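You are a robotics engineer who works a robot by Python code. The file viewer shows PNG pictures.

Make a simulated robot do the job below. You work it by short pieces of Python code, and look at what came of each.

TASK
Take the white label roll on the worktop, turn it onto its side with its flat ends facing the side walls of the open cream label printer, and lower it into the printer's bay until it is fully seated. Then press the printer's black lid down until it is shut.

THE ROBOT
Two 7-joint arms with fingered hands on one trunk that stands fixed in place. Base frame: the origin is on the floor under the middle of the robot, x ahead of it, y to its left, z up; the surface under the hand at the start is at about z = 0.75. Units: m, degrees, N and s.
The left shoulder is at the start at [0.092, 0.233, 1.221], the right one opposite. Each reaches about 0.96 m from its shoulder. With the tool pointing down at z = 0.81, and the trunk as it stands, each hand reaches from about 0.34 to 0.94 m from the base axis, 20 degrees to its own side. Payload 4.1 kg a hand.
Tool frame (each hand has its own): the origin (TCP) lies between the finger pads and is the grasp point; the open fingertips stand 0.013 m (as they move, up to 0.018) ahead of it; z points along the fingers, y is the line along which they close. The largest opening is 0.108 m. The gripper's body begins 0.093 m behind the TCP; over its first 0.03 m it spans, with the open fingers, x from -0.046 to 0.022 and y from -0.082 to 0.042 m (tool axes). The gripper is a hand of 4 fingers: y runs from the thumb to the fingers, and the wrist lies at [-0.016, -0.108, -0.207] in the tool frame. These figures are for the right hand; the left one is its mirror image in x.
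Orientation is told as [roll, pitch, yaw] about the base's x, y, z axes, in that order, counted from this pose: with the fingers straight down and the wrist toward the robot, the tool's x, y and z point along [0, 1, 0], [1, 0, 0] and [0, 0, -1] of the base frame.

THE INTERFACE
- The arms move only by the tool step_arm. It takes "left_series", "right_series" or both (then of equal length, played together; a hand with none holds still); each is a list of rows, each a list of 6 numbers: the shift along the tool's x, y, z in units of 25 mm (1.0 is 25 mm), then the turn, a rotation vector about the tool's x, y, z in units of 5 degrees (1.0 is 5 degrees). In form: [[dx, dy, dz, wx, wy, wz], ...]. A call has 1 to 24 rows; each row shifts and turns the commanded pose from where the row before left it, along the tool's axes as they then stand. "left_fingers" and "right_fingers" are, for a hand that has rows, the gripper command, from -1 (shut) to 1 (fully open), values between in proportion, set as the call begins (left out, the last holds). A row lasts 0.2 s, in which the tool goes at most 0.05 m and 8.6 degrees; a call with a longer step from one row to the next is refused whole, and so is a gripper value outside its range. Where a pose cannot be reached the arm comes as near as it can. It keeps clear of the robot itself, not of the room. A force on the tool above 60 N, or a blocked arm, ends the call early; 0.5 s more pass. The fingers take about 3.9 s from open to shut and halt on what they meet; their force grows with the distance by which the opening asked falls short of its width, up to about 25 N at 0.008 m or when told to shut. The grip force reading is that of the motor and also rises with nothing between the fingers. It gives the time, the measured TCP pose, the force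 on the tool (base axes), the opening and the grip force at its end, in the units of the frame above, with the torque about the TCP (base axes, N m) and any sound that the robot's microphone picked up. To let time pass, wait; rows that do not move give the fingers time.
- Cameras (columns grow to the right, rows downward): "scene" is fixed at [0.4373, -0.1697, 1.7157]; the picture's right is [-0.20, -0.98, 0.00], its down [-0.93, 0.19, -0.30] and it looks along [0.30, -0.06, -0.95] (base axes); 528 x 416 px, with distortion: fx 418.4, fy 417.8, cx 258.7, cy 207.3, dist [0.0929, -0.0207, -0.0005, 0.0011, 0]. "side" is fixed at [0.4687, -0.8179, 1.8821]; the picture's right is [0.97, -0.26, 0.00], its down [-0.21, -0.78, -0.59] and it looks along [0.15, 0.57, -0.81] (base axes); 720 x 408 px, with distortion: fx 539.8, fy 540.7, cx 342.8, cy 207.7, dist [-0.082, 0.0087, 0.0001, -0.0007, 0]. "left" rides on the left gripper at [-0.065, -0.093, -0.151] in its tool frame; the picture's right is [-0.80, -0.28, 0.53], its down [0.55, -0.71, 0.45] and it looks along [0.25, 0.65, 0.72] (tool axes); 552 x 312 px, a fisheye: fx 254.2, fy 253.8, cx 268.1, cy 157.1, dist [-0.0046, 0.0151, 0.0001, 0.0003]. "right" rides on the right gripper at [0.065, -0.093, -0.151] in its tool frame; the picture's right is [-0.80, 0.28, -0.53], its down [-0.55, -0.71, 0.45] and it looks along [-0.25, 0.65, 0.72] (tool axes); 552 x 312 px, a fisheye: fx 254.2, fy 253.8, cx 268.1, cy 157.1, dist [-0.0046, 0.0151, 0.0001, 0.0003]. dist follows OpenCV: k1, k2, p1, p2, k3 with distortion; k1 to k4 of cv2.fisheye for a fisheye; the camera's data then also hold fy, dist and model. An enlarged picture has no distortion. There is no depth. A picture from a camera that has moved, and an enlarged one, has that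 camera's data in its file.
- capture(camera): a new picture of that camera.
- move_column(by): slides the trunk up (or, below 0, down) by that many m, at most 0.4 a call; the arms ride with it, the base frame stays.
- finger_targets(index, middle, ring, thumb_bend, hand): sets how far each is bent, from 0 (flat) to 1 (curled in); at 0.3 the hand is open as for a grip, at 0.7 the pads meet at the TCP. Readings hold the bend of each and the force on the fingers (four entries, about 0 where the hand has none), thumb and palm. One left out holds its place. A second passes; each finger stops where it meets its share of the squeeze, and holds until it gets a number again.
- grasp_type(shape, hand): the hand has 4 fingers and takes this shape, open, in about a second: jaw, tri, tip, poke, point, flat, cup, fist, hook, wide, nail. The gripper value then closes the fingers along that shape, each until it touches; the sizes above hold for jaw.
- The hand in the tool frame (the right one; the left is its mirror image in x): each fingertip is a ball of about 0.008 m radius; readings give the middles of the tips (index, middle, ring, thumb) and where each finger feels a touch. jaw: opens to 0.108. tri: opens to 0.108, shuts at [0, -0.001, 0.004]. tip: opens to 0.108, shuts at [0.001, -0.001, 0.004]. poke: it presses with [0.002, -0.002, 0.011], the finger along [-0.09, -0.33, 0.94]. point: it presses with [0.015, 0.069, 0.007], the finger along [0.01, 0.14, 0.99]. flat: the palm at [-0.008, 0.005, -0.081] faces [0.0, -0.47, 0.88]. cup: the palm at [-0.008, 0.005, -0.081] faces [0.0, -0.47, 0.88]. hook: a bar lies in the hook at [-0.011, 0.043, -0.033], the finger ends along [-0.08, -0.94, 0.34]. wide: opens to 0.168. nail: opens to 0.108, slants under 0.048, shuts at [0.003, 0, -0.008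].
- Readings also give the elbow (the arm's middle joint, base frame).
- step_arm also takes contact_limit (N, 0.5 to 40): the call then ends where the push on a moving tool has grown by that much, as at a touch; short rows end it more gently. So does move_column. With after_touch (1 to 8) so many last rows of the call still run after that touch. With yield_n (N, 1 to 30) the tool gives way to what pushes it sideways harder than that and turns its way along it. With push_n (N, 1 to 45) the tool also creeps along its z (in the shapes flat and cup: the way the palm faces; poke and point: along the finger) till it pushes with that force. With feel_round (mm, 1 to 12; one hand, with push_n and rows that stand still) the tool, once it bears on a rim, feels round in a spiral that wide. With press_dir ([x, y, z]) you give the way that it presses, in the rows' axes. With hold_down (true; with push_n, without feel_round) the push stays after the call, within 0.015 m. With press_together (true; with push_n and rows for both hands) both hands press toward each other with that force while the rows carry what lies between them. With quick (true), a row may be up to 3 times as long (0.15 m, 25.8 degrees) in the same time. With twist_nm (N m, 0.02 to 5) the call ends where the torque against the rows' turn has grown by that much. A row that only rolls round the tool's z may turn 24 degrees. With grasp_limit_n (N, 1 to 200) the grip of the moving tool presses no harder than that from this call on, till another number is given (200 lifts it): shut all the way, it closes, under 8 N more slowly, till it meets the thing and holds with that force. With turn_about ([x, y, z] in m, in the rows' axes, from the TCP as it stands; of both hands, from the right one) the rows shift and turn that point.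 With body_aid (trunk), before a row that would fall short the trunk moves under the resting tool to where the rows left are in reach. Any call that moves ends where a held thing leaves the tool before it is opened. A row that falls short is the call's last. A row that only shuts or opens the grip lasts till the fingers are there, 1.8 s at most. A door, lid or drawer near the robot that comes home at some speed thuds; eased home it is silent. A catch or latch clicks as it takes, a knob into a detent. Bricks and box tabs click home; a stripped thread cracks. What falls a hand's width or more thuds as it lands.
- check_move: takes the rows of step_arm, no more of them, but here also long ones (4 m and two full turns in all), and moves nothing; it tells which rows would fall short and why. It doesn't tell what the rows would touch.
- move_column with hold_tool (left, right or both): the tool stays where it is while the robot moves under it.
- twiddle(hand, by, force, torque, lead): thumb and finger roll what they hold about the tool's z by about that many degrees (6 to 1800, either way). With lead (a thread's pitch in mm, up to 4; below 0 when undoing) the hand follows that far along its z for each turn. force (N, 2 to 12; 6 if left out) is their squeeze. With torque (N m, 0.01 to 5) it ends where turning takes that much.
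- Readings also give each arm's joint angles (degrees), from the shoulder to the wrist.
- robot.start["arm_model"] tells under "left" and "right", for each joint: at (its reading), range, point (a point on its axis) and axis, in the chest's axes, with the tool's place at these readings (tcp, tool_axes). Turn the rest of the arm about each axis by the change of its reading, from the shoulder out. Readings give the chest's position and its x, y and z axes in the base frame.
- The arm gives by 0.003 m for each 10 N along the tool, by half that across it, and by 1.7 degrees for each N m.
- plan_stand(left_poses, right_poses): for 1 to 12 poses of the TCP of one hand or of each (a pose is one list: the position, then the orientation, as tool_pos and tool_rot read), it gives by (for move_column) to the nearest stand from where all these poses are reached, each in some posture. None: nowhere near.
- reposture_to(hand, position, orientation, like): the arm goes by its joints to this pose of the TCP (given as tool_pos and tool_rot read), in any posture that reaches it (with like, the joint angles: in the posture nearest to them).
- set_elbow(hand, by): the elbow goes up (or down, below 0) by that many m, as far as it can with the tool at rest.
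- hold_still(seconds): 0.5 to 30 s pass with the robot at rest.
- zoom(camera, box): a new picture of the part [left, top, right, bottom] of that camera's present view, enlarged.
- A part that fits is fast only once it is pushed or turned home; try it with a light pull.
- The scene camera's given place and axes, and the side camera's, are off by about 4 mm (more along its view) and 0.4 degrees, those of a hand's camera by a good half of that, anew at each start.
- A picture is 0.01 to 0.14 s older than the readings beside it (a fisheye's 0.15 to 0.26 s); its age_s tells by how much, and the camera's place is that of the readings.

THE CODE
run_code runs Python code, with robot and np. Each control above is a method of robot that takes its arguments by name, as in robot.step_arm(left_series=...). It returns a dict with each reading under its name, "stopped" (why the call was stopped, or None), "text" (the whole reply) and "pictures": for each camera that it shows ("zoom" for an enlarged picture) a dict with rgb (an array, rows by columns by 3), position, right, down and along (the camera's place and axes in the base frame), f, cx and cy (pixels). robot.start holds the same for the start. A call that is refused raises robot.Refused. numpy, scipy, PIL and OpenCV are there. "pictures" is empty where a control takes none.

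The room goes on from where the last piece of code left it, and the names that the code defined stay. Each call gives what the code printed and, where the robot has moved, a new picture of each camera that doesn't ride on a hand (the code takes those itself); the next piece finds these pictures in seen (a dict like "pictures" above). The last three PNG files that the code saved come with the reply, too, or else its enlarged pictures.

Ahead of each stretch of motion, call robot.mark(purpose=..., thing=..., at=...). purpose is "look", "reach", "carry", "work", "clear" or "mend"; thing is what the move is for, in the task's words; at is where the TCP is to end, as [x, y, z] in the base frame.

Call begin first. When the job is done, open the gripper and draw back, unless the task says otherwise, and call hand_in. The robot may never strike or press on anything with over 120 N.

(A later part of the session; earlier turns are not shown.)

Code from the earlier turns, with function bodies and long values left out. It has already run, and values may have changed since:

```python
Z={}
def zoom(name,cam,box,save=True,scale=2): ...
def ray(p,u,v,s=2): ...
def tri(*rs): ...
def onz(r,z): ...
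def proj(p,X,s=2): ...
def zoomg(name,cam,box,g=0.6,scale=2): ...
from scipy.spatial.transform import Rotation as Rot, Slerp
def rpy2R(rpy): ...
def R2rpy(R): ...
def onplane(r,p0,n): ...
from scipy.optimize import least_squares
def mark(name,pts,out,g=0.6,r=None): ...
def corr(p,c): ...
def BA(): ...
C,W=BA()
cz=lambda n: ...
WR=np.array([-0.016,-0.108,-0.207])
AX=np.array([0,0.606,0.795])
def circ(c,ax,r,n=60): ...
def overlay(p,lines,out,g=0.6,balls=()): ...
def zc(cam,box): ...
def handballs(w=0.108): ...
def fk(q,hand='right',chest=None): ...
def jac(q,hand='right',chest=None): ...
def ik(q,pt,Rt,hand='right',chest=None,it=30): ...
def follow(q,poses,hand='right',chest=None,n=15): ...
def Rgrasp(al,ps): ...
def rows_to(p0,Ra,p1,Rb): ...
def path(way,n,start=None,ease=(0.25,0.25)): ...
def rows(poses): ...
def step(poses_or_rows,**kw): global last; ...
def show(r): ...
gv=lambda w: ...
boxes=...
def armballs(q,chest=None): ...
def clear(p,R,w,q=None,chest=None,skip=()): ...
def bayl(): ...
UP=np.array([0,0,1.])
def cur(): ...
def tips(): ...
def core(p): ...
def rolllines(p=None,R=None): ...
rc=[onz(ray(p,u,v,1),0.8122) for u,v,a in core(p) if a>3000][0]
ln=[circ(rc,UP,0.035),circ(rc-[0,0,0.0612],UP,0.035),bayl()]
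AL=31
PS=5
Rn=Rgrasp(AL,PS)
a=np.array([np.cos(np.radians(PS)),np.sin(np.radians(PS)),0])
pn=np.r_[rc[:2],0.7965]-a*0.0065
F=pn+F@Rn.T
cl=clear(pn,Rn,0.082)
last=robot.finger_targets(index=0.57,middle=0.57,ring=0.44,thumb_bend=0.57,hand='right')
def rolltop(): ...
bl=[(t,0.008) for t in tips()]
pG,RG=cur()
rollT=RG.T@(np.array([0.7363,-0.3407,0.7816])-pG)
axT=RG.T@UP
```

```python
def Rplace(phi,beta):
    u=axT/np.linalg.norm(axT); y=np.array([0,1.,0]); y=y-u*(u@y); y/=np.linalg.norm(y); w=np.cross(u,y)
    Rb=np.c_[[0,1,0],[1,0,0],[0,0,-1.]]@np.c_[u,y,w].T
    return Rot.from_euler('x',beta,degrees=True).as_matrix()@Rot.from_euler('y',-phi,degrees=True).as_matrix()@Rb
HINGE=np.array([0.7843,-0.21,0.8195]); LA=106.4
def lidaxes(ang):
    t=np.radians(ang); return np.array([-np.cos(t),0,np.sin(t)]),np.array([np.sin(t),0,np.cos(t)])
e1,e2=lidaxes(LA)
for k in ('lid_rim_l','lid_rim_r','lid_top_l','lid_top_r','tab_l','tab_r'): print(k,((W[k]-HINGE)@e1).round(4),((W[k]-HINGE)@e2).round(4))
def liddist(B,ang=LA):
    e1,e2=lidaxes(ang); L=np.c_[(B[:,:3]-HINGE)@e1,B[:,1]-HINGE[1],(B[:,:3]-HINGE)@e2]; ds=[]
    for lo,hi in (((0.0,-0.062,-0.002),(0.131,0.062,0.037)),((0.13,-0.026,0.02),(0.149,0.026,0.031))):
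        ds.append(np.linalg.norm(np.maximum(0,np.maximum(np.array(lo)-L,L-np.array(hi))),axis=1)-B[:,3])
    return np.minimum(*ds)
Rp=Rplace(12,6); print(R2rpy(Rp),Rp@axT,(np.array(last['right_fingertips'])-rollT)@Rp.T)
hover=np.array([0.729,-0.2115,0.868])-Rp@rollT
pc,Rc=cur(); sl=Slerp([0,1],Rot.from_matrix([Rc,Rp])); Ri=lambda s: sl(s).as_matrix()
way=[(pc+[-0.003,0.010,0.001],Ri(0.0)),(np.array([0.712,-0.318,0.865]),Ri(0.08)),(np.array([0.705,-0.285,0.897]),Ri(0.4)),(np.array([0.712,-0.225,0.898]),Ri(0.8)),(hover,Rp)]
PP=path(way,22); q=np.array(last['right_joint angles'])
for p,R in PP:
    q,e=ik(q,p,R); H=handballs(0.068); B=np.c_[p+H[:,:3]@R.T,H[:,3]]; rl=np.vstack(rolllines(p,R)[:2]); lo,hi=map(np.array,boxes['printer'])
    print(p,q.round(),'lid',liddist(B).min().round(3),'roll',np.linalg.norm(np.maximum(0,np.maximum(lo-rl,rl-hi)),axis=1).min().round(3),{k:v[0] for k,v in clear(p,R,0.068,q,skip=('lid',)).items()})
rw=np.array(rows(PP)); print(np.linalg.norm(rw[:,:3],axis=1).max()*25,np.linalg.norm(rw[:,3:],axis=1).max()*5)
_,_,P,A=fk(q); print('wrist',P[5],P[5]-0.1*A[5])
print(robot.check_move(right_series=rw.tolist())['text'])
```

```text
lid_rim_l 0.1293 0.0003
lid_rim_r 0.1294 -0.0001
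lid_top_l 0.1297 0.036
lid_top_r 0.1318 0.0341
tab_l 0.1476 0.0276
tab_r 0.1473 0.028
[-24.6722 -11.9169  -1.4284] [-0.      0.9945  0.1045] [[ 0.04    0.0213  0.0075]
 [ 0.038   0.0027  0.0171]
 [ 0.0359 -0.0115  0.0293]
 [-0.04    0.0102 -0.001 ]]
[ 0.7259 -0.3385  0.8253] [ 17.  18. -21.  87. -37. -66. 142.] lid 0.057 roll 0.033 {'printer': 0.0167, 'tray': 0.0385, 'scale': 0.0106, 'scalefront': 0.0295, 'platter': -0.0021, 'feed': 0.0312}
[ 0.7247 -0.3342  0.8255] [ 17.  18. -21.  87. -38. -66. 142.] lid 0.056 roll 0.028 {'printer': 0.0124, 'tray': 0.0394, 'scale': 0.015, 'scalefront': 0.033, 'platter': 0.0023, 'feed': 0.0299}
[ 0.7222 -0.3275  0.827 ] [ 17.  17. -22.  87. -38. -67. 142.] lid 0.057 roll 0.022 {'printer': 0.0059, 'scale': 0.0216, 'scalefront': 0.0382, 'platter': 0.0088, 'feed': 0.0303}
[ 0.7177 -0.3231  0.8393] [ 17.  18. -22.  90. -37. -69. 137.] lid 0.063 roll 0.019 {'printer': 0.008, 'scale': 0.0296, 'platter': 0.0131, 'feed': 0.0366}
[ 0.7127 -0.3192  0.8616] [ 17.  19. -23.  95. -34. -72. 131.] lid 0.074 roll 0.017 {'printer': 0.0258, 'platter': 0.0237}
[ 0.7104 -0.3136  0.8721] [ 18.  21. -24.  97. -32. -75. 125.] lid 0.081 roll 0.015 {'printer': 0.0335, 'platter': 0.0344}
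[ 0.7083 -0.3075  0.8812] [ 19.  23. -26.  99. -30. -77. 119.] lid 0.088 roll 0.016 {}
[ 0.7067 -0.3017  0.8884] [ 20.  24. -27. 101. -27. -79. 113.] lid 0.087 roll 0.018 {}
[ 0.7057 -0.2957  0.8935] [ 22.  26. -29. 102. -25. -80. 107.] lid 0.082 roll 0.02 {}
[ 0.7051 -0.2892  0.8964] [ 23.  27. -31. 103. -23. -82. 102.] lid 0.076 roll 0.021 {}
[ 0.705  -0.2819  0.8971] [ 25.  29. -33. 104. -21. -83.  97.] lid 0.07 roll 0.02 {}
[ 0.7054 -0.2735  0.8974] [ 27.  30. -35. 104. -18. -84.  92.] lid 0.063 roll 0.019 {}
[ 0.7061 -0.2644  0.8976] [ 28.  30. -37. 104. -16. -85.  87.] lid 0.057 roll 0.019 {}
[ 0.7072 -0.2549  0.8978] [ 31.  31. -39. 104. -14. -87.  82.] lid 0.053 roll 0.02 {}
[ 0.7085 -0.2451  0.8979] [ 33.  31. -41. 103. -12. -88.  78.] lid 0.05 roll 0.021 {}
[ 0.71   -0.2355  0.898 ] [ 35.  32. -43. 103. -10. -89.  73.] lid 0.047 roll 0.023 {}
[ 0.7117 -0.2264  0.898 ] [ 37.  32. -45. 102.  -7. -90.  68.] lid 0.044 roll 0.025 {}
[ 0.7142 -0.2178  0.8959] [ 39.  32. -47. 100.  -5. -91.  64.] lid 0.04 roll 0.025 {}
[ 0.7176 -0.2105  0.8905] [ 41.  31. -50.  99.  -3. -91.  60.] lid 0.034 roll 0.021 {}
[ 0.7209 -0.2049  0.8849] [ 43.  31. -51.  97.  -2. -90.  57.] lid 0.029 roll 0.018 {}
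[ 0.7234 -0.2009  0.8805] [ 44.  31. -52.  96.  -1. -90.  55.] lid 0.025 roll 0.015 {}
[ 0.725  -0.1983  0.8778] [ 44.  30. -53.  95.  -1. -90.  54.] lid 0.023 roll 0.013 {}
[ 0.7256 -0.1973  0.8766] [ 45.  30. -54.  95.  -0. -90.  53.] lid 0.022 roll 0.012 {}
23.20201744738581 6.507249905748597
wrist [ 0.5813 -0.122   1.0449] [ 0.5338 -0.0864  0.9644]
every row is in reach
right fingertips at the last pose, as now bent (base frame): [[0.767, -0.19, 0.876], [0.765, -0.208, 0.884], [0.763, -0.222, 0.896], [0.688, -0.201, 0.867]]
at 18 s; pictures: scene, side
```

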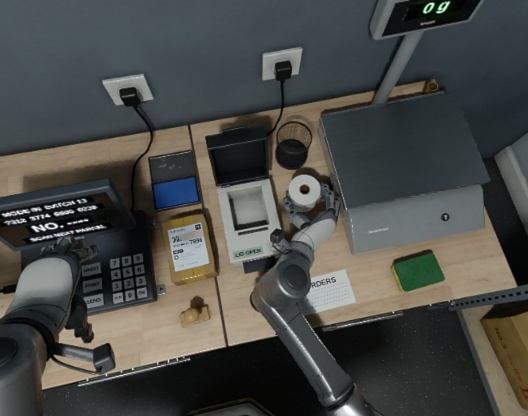

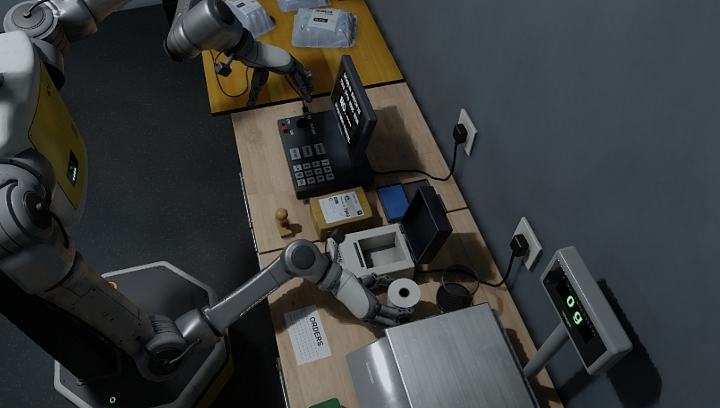

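```python
way=[(pc+[-0.003,0.008,0.001],Ri(0.0)),(np.array([0.712,-0.323,0.868]),Ri(0.08)),(np.array([0.705,-0.285,0.900]),Ri(0.4)),(np.array([0.712,-0.225,0.90]),Ri(0.8)),(hover,Rp)]
r=step(rows(path(way,22))+[[0]*6]*2)
print(cur()[0],tips())
bl=[(t,0.008) for t in tips()]
Z['s1']=zc('scene',[200,160,300,255]); overlay(Z['s1'],rolllines(),'g1.png',balls=bl,g=0.8)
Z['s2']=zc('side',[335,190,435,285]); overlay(Z['s2'],rolllines(),'g2.png',balls=bl)
Z['s3']=zc('right',[110,60,360,310]); overlay(Z['s3'],rolllines(),'g3.png',g=0.8)
```

```text
time: 23.1
right_tool_pos: [0.7233, -0.1966, 0.8759]
right_tool_rot: [-24.8, -11.8, -1.4]
right_ft_force: [0.0, 0.2, -2.1]
right_mean force: [0.13, -0.07, -1.85]
right_torque: [0.03, 0.0, 0.01]
right_width: 0.0659
right_gripper_force: 11.1
right_shape: fingers
right_bend: [0.43, 0.44, 0.44, 0.41]
right_finger forces: [6.8, 4.1, 0.1, 0.0, 11.3, 0.1]
right_fingertips: [[0.0117, 0.0431, 0.004], [-0.0094, 0.0425, 0.0047], [-0.0275, 0.0433, -0.0006], [-0.0037, -0.0377, 0.0038]]
right_touch: [[0.0108, 0.0371, 0.0057], [-0.0075, 0.0372, 0.0069], -, [-0.0028, -0.0309, 0.0054]]
right_joint angles: [44.2, 30.7, -53.5, 96.1, -0.5, -90.8, 53.1]
right_elbow: [0.3628, -0.3742, 0.9817]
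right joints allow a turn about the tool's z of: [120.0, -170.0]
trunk travel left (down, up): [-0.708, 0.232]
chest position: [0.0058, -0.0003, 1.2014]
[ 0.7256 -0.1964  0.8733] [[ 0.7697 -0.1884  0.8737]
 [ 0.767  -0.2078  0.8815]
 [ 0.765  -0.222   0.8938]
 [ 0.689  -0.2005  0.8638]]
at 23 s; pictures: scene, side, g1.png, g2.png, g3.png
```

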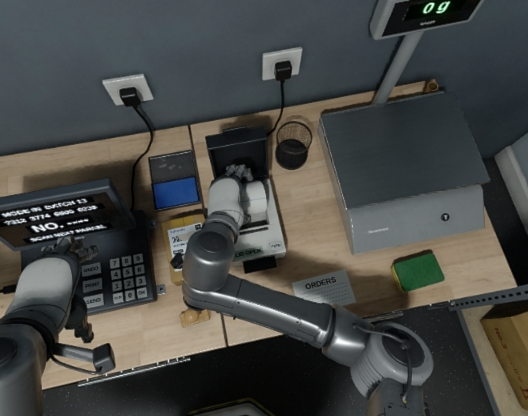

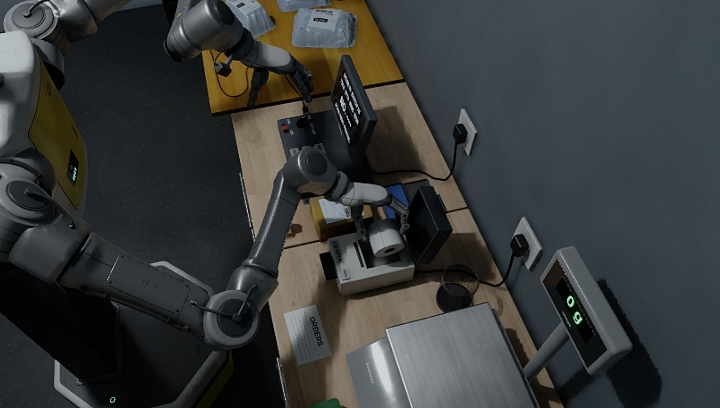

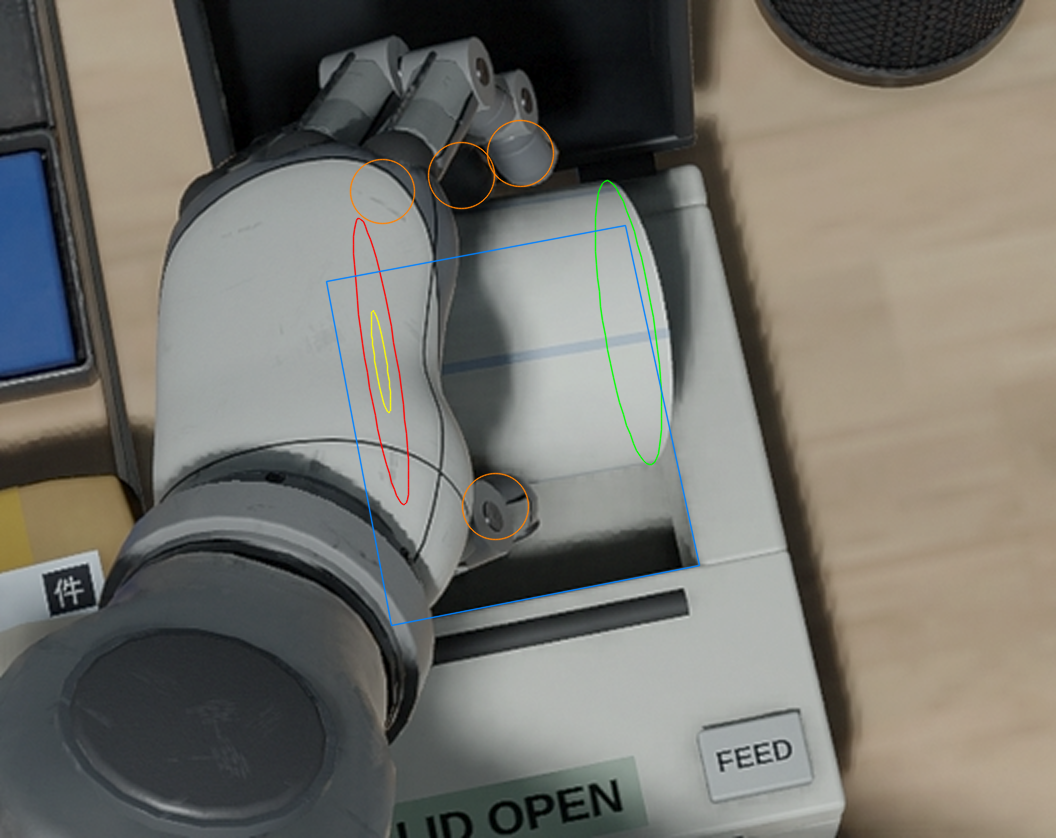

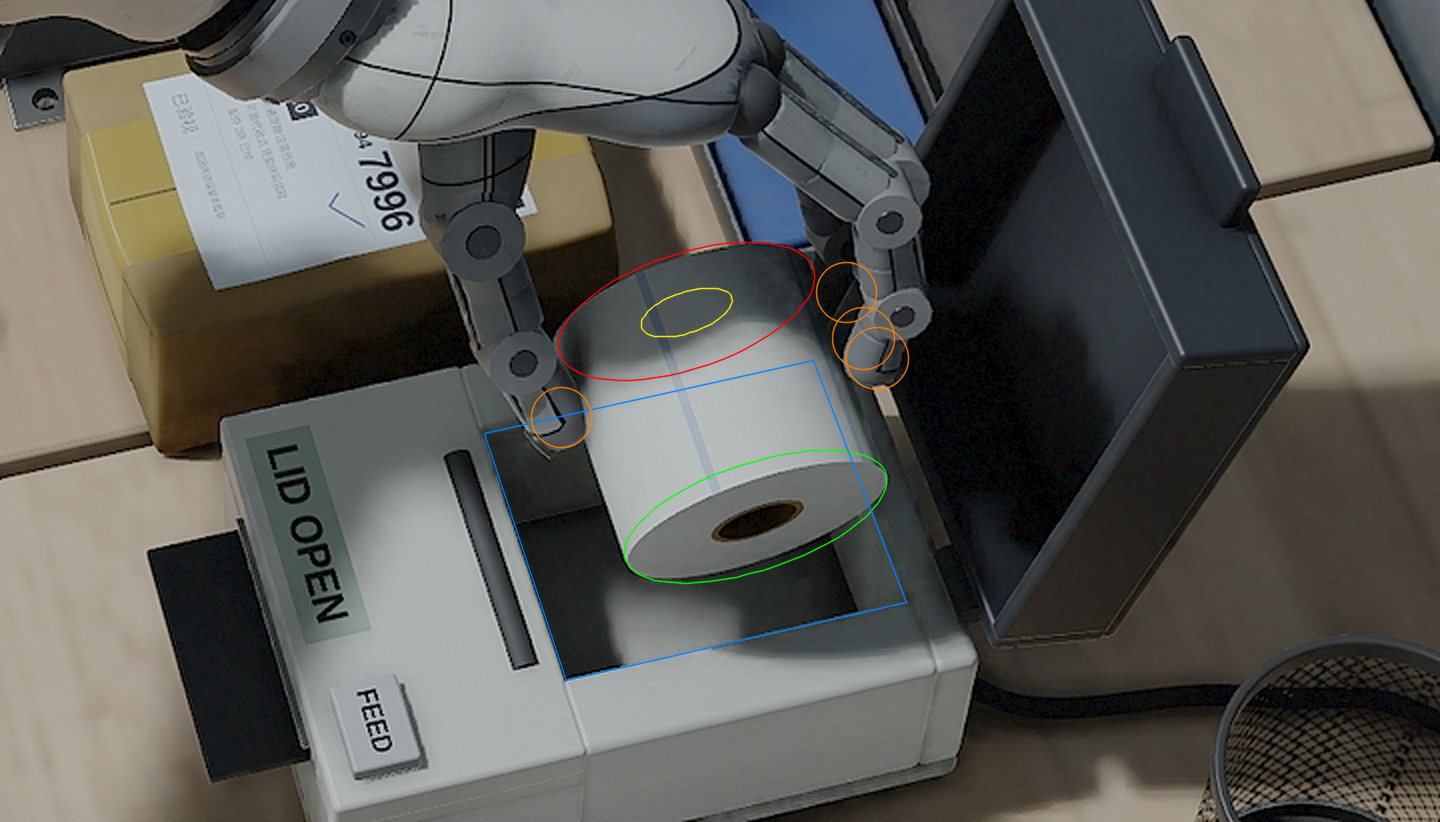

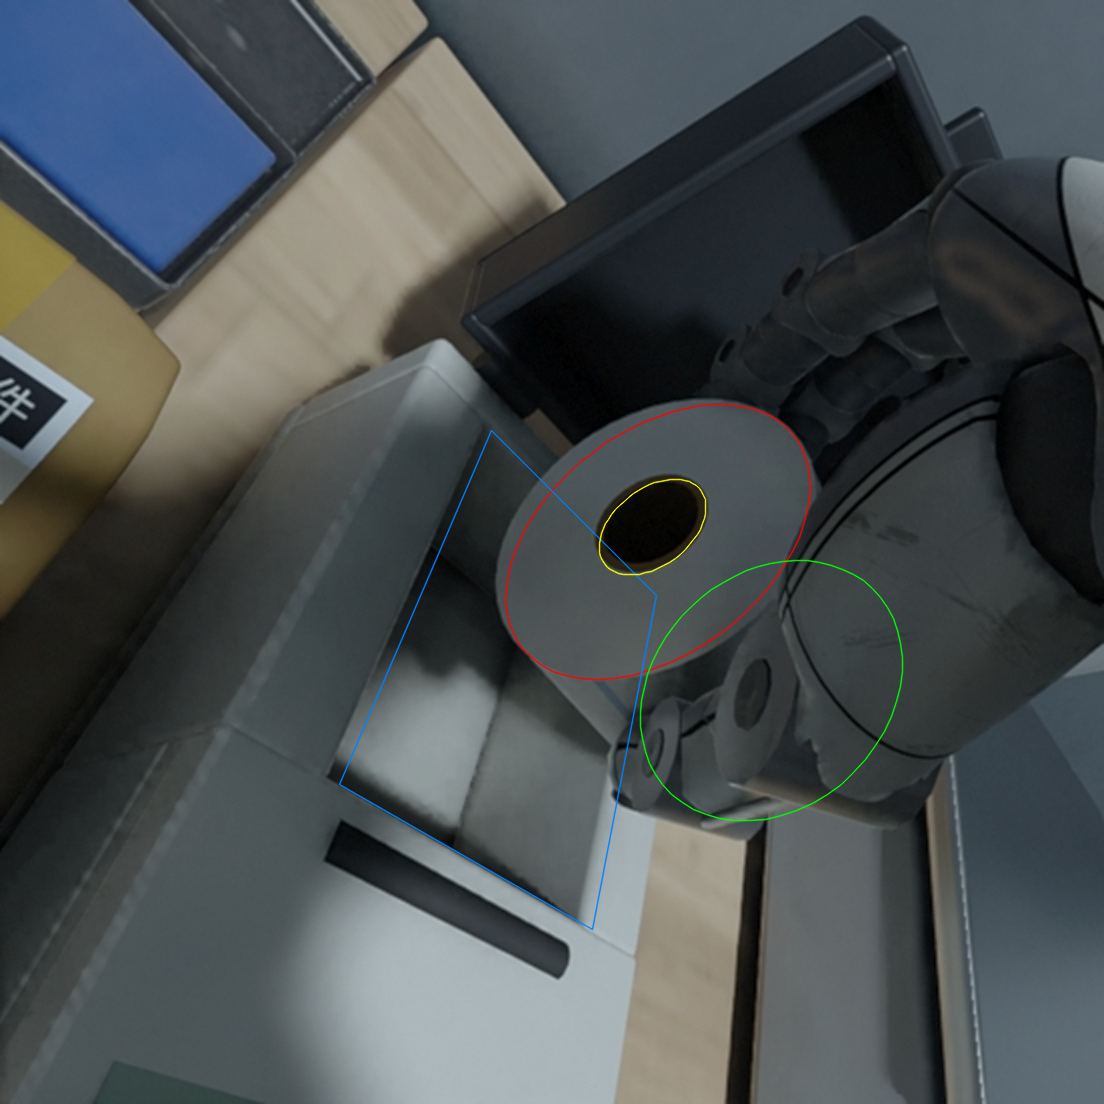

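```python
pc,Rc=cur(); c0=pc+Rc@rollT; a0=Rc@axT
E=[('s2',-1,[(627,562),(660,577),(760,565),(850,522),(886,482),(850,461),(760,475),(680,509)]),
   ('s1',-1,[(613,183),(647,235),(669,332),(673,400),(660,458)]),
   ('s2',+1,[(560,335),(600,294),(680,257),(760,246)])]
def res(x):
    c=x[:3]; a=np.array([x[3],1,x[4]]); a/=np.linalg.norm(a); r=[]
    for n,s,pts in E:
        L=proj(Z[n],circ(c+s*a*0.0306,a,0.035,1500))
        r+=[np.linalg.norm(L-p,axis=1).min() for p in pts]
    r+=list(3*(proj(Z['s2'],c-a*0.0306)-(757,521)))
    r+=list(0.3*(proj(Z['s3'],c+a*0.0306)-(655,527)))
    return np.array(r)
sol=least_squares(res,np.r_[c0,a0[0],a0[2]+0.05],x_scale=[.001,.001,.001,.02,.02],diff_step=None)
c1=sol.x[:3]; a1=np.array([sol.x[3],1,sol.x[4]]); a1/=np.linalg.norm(a1); print(c0,a0,'->',c1,a1,np.degrees(np.arcsin(a1[[0,2]])),np.abs(sol.fun).max())
ey=np.array([0,1.,0])
print('nail',onplane(ray(Z['s2'],548,460),np.array([0,-0.204,0]),ey)-c1,onplane(ray(Z['s2'],525,432),np.array([0,-0.202,0]),ey)-c1)
print('IP',tri(ray(Z['s2'],523,364),ray(Z['s1'],492,514))[0]-c1, onplane(ray(Z['s2'],472,356),np.array([0,-0.183,0]),ey)-c1)
print('ringDIP',tri(ray(Z['s2'],903,315),ray(Z['s1'],527,100))[0]-c1)
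print('bar',tri(ray(Z['s2'],513,669),ray(Z['s1'],689,613)),tri(ray(Z['s2'],537,663),ray(Z['s1'],684,589)))
print(tips()-c1)
zoomg('g3','left',[420,0,552,150],0.7);
```

```text
[ 0.729  -0.2106  0.8646] [-0.0021  0.9945  0.1049] -> [ 0.7285 -0.2112  0.8655] [-0.0334  0.982   0.1858] [-1.9153 10.7102] 3.424628691989278
nail [-0.0435  0.0072 -0.0158] [-0.0496  0.0092 -0.0028]
IP [-0.0496  0.0126  0.0246] [-0.0587  0.0282  0.0085]
ringDIP [ 0.0402 -0.0137  0.0504]
bar (array([ 0.6653, -0.2443,  0.8177]), [0.0003, 0.0003]) (array([ 0.6716, -0.2443,  0.8179]), [0.0001, 0.0001])
[[ 0.0412  0.0228  0.0081]
 [ 0.0385  0.0034  0.016 ]
 [ 0.0365 -0.0108  0.0283]
 [-0.0395  0.0107 -0.0017]]
g3 1.03 times; it has an f, cx and cy of its own (552, 552, 3) 261.3 -8.5 560.2
at 23 s; pictures: g3.png
```

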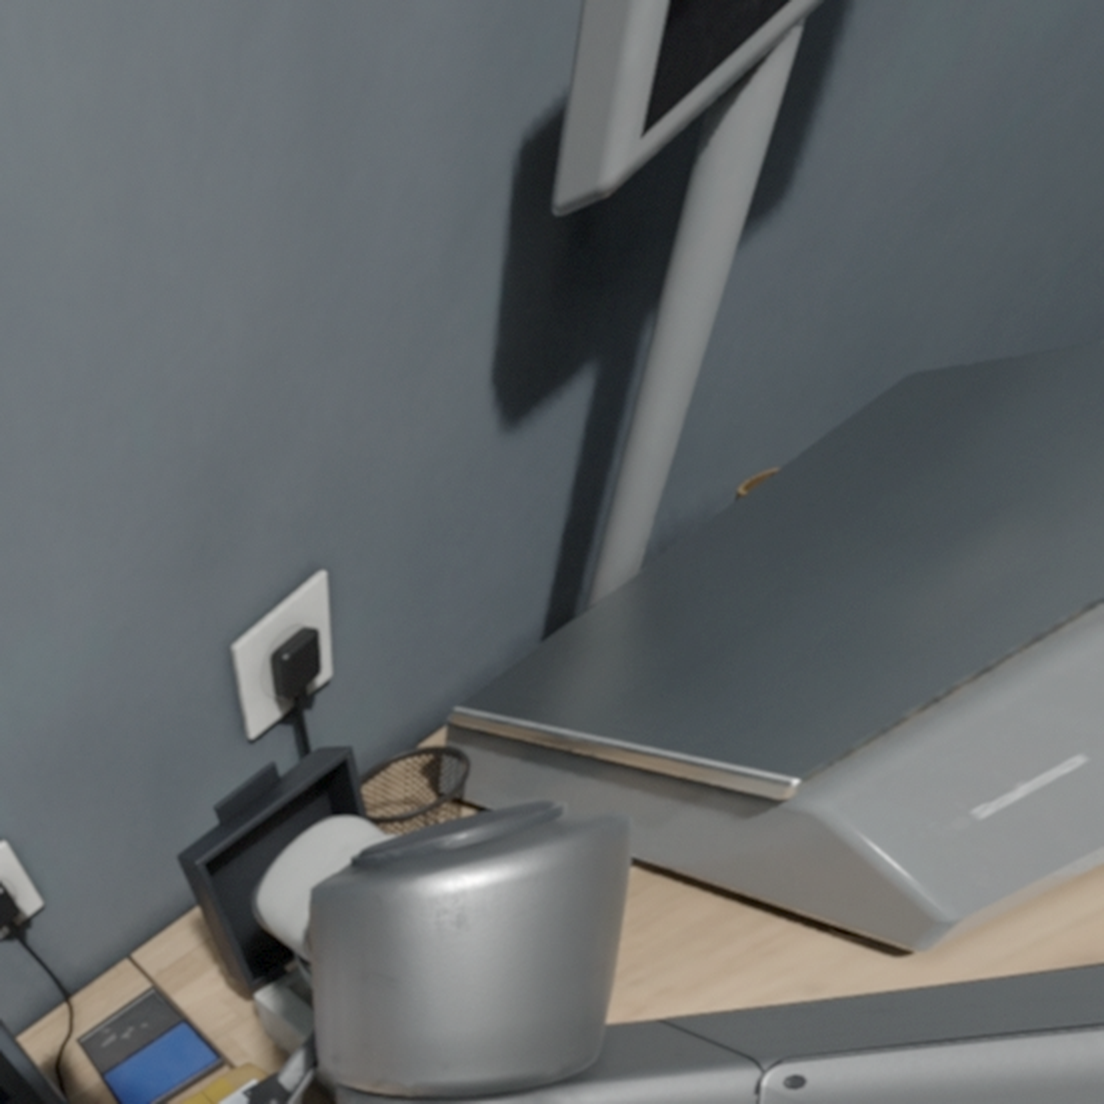

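```python
rollT=Rc.T@(c1-pc); axT=Rc.T@a1
Rd=Rot.from_euler('zxy',[-1.9,-1.7,-2],degrees=True).as_matrix()@Rc; print(Rd@axT)
tgt=lambda z: np.array([0.7322,-0.2122,z])-Rd@rollT
PP=path([(tgt(0.850),Rd),(tgt(0.8145),Rd)],15,ease=(0.1,0.5))
r=step(rows(PP)+[[0]*6]*2,contact_limit=3)
p,R=cur(); print(p,p+R@rollT,tips())
bl=[(t,0.008) for t in tips()]
overlay(zc('scene',[205,165,295,250]),rolllines(),'g1.png',balls=bl,g=0.8)
overlay(zc('side',[340,205,430,285]),rolllines(),'g2.png',balls=bl)
overlay(zc('right',[110,60,360,310]),rolllines(),'g3.png',g=0.6)
```

```text
[-0.0063  0.9877  0.1565]
time: 26.7
right_tool_pos: [0.7286, -0.1981, 0.8227]
right_tool_rot: [-26.5, -13.5, -2.8]
right_ft_force: [-0.1, -0.4, -0.8]
right_mean force: [-0.34, -0.05, -1.96]
right_torque: [-0.01, 0.03, 0.01]
right_width: 0.0659
right_gripper_force: 11.3
right_shape: fingers
right_bend: [0.43, 0.44, 0.44, 0.41]
right_finger forces: [6.8, 4.1, 0.1, 0.1, 11.5, 0.1]
right_fingertips: [[0.0117, 0.0431, 0.004], [-0.0094, 0.0425, 0.0047], [-0.0275, 0.0433, -0.0006], [-0.0037, -0.0362, 0.0049]]
right_touch: [[0.0111, 0.0369, 0.0063], [-0.0083, 0.037, 0.0074], -, [-0.0031, -0.031, 0.0047]]
right_joint angles: [41.9, 27.9, -56.6, 88.7, -6.6, -86.1, 57.4]
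right_elbow: [0.353, -0.3593, 0.9592]
right joints allow a turn about the tool's z of: [110.0, -160.0]
trunk travel left (down, up): [-0.708, 0.232]
chest position: [0.0057, -0.0003, 1.2014]
[ 0.7304 -0.1975  0.8238] [ 0.7331 -0.2126  0.8166] [[ 0.7747 -0.1909  0.8253]
 [ 0.7712 -0.21    0.8336]
 [ 0.7684 -0.2238  0.8462]
 [ 0.6956 -0.2013  0.8128]]
at 27 s; pictures: scene, side, g1.png, g2.png, g3.png
```

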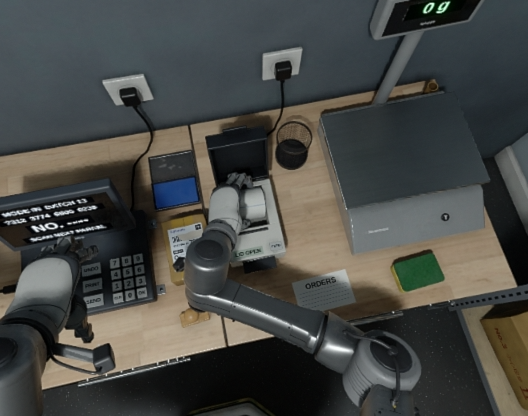

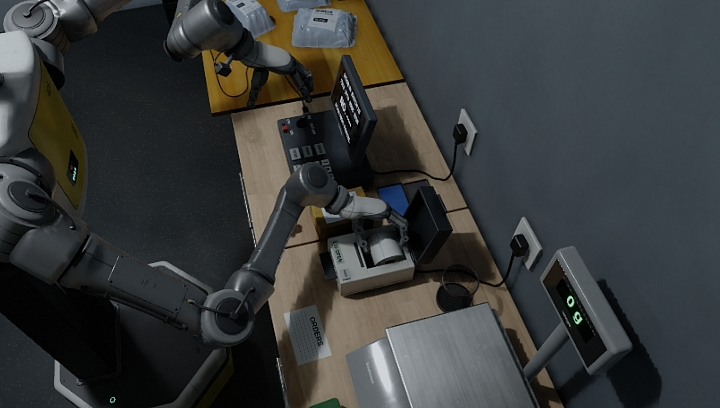

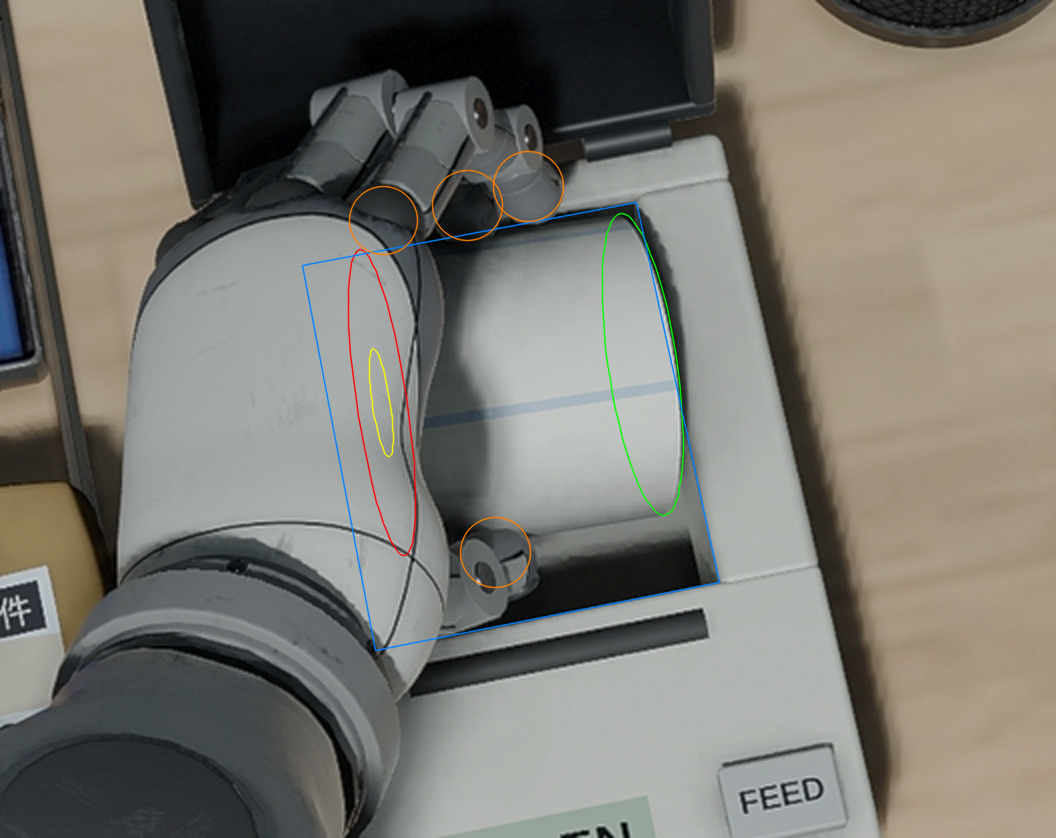

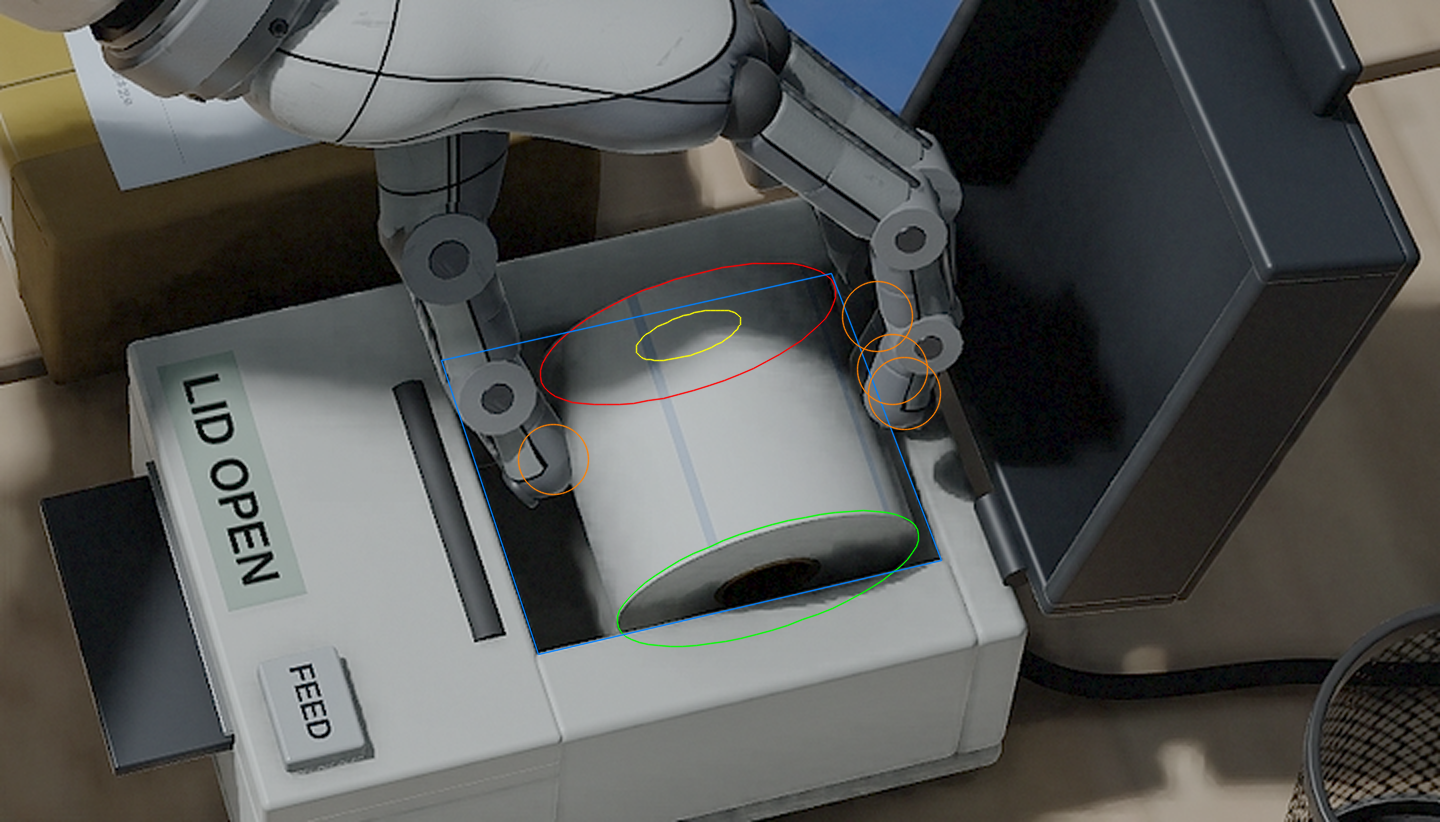

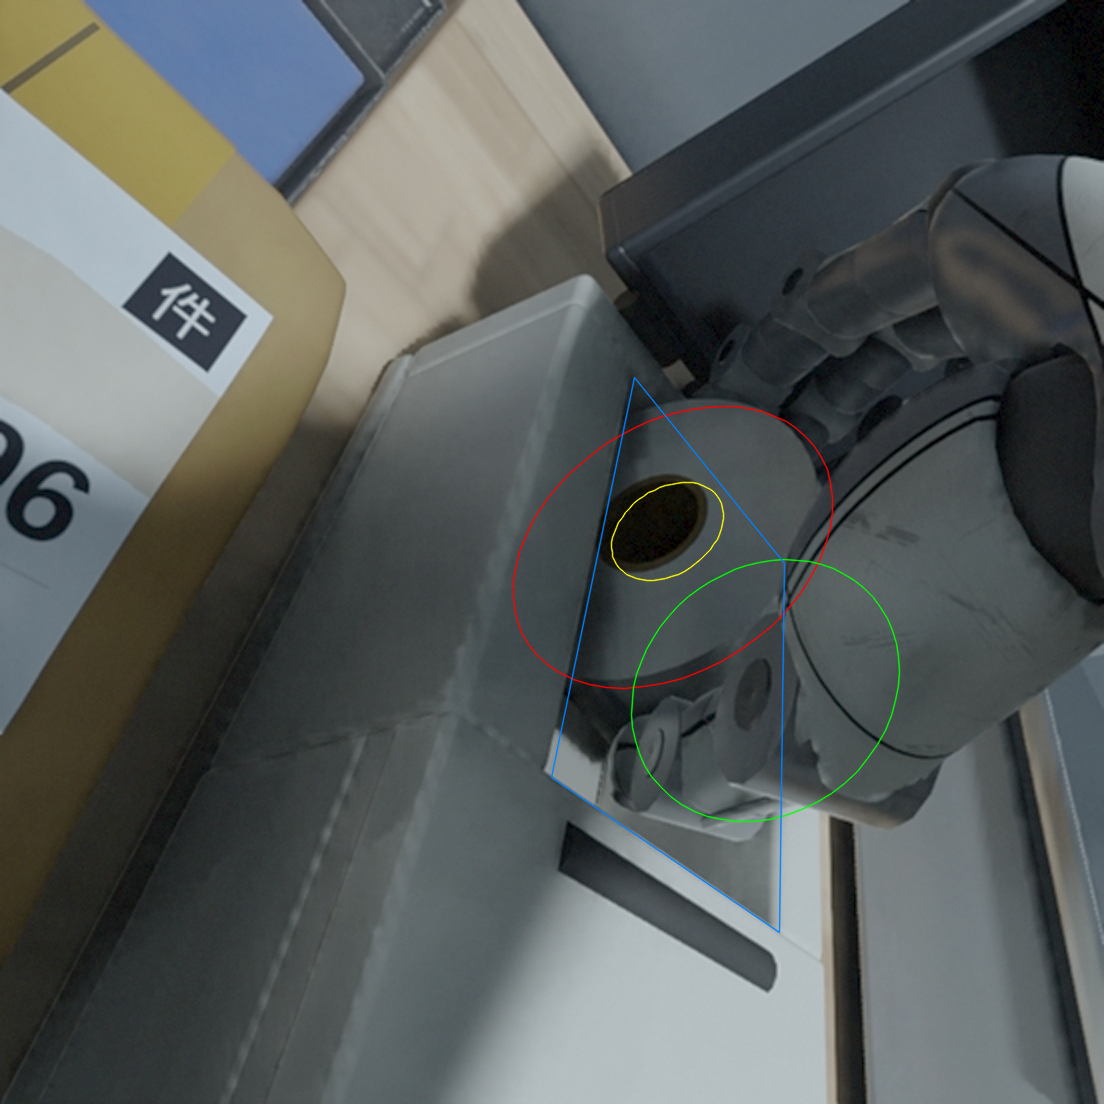

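```python
p,R=cur(); Rd2=Rot.from_euler('y',-2.5,degrees=True).as_matrix()@R; c=p+R@rollT
PP=path([(c+[0.001,0,-0.007]-Rd2@rollT,Rd2)],7,ease=(0.01,0.2))
r=step(rows(PP)+[[0]*6]*2,contact_limit=2.5)
p,R=cur(); print(p,p+R@rollT,tips())
bl=[(t,0.008) for t in tips()]
overlay(zc('scene',[205,165,295,250]),rolllines(),'g1.png',balls=bl,g=0.8)
overlay(zc('side',[340,205,430,285]),rolllines(),'g2.png',balls=bl)
```

```text
time: 28.2
right_tool_pos: [0.7282, -0.197, 0.8234]
right_tool_rot: [-26.3, -15.1, -2.9]
right_ft_force: [-1.0, -0.1, -0.4]
right_torque: [-0.02, -0.01, 0.04]
right_width: 0.066
right_gripper_force: 11.1
right_shape: fingers
right_bend: [0.43, 0.44, 0.44, 0.41]
right_finger forces: [6.8, 4.4, 0.0, 0.1, 11.3, 0.0]
right_fingertips: [[0.0117, 0.0431, 0.004], [-0.0094, 0.0425, 0.0047], [-0.0275, 0.0433, -0.0006], [-0.0037, -0.0362, 0.0049]]
right_touch: [[0.0108, 0.0384, 0.0061], [-0.0076, 0.0371, 0.0066], -, [-0.003, -0.0308, 0.005]]
right_joint angles: [41.7, 28.3, -57.7, 88.7, -8.1, -85.5, 59.3]
right_elbow: [0.349, -0.3624, 0.9611]
right joints allow a turn about the tool's z of: [110.0, -160.0]
trunk travel left (down, up): [-0.708, 0.232]
chest position: [0.0057, -0.0003, 1.2013]
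stopped in row 5 (right hand): the force on the tool changed by as much as was asked; the commanded pose now lies on the row's line, as far along as the tool got
[ 0.7299 -0.1978  0.8212] [ 0.7328 -0.2129  0.814 ] [[ 0.7742 -0.1911  0.824 ]
 [ 0.7704 -0.2102  0.8323]
 [ 0.7672 -0.224   0.8448]
 [ 0.6955 -0.2017  0.809 ]]
at 28 s; pictures: scene, side, g1.png, g2.png
```

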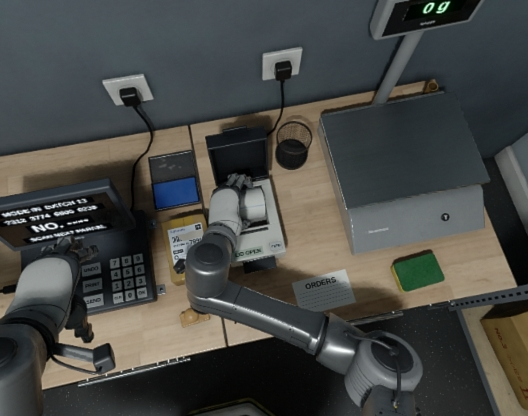

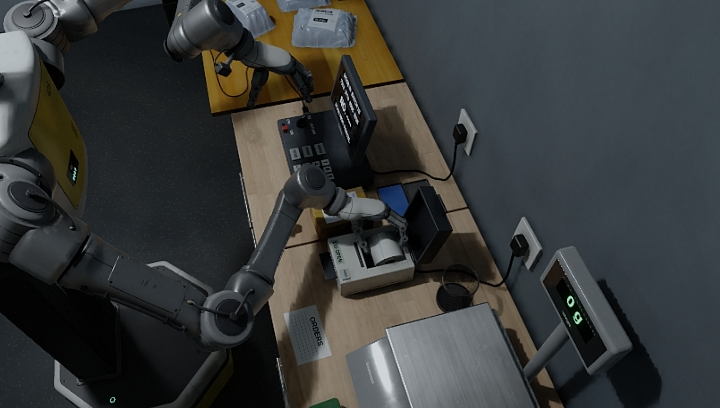

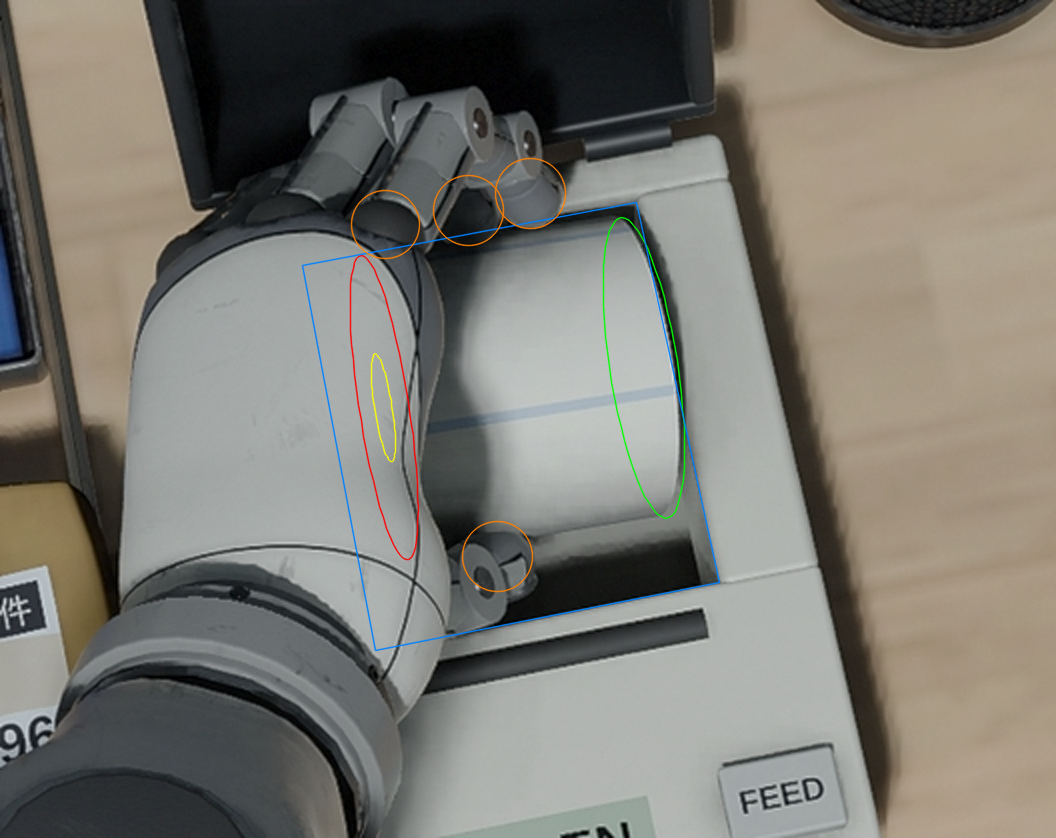

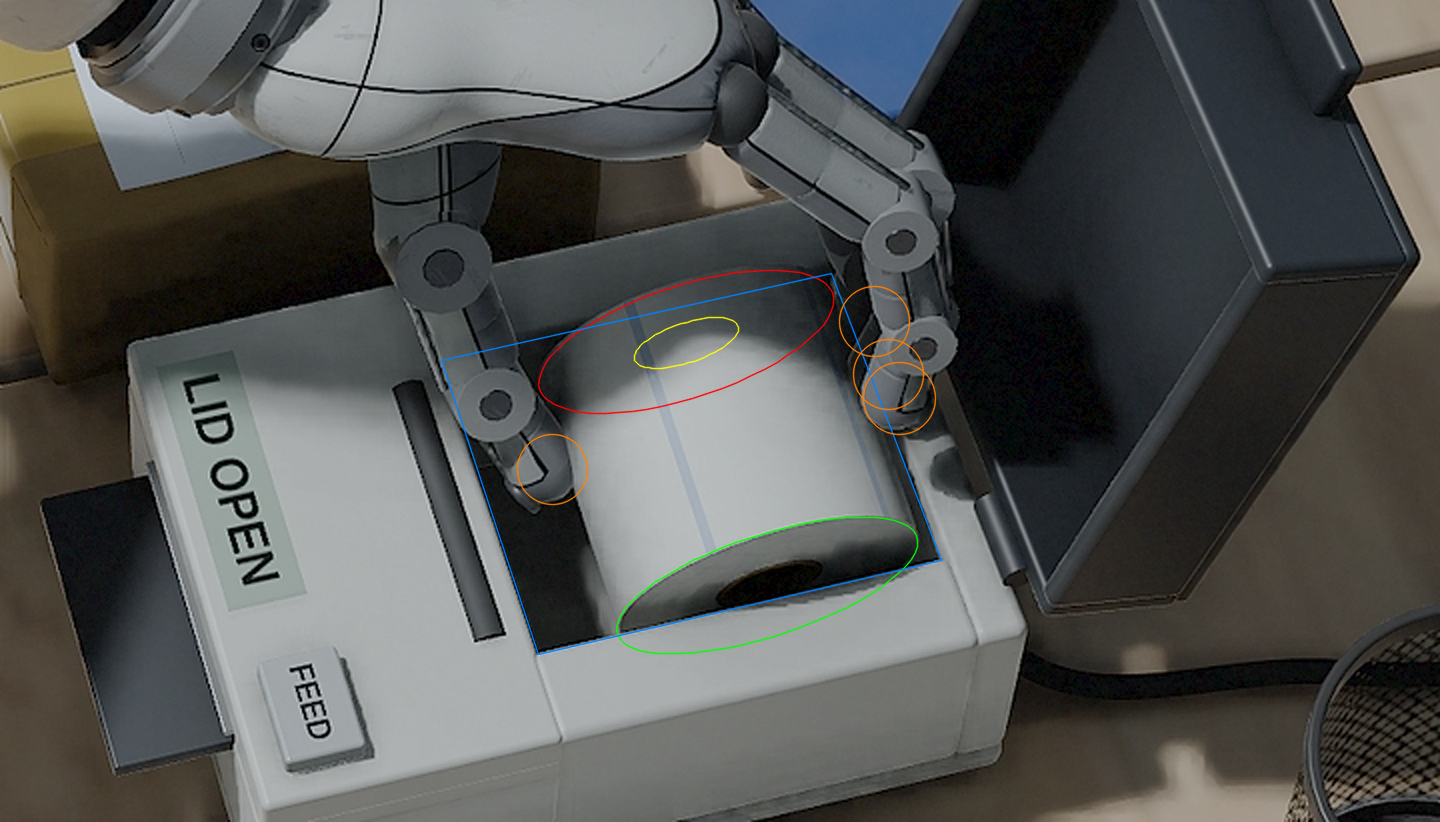

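```python
p,R=cur()
robot.mark(purpose='clear',thing='white label roll',at=[float(p[0]),float(p[1]),0.88])
last=robot.finger_targets(index=0.40,middle=0.41,thumb_bend=0.39,hand='right'); show(last)
print(tips())
seat=lambda x,y: [circ(np.array([x,y+s*0.0306,0.797]),ey,0.035) for s in (1,-1)]+[bayl()]
overlay(zc('scene',[205,165,295,250]),seat(0.732,-0.208),'g1.png',g=0.8)
overlay(zc('side',[340,205,430,285]),seat(0.732,-0.208),'g2.png')
overlay(zc('right',[110,60,360,310]),seat(0.732,-0.208),'g3.png',g=0.6)
```

```text
time: 29.4
right_tool_pos: [0.7296, -0.1986, 0.8229]
right_tool_rot: [-26.4, -15.1, -2.7]
right_ft_force: [3.9, -0.6, 1.0]
right_mean force: [2.11, -0.03, -0.03]
right_torque: [-0.02, -0.01, -0.01]
right_width: 0.0742
right_gripper_force: 2.3
right_shape: fingers
right_bend: [0.41, 0.41, 0.44, 0.41]
right_finger forces: [0.1, 0.0, 0.1, 0.0, 3.4, 0.0]
right_fingertips: [[0.01, 0.0469, 0.0047], [-0.0091, 0.0468, 0.0048], [-0.0275, 0.0433, -0.0006], [-0.0039, -0.0415, 0.004]]
right_touch: [-, -, -, [-0.0038, -0.0525, -0.0054]]
right_joint angles: [41.8, 28.4, -57.7, 88.5, -8.0, -85.4, 59.2]
right_elbow: [0.3512, -0.3636, 0.9632]
trunk travel left (down, up): [-0.708, 0.232]
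chest position: [0.0052, 0.0007, 1.2015]
[[ 0.7786 -0.1923  0.825 ]
 [ 0.7755 -0.2094  0.833 ]
 [ 0.768  -0.2232  0.8446]
 [ 0.691  -0.2004  0.8084]]
at 29 s; pictures: scene, side, g1.png, g2.png, g3.png
```

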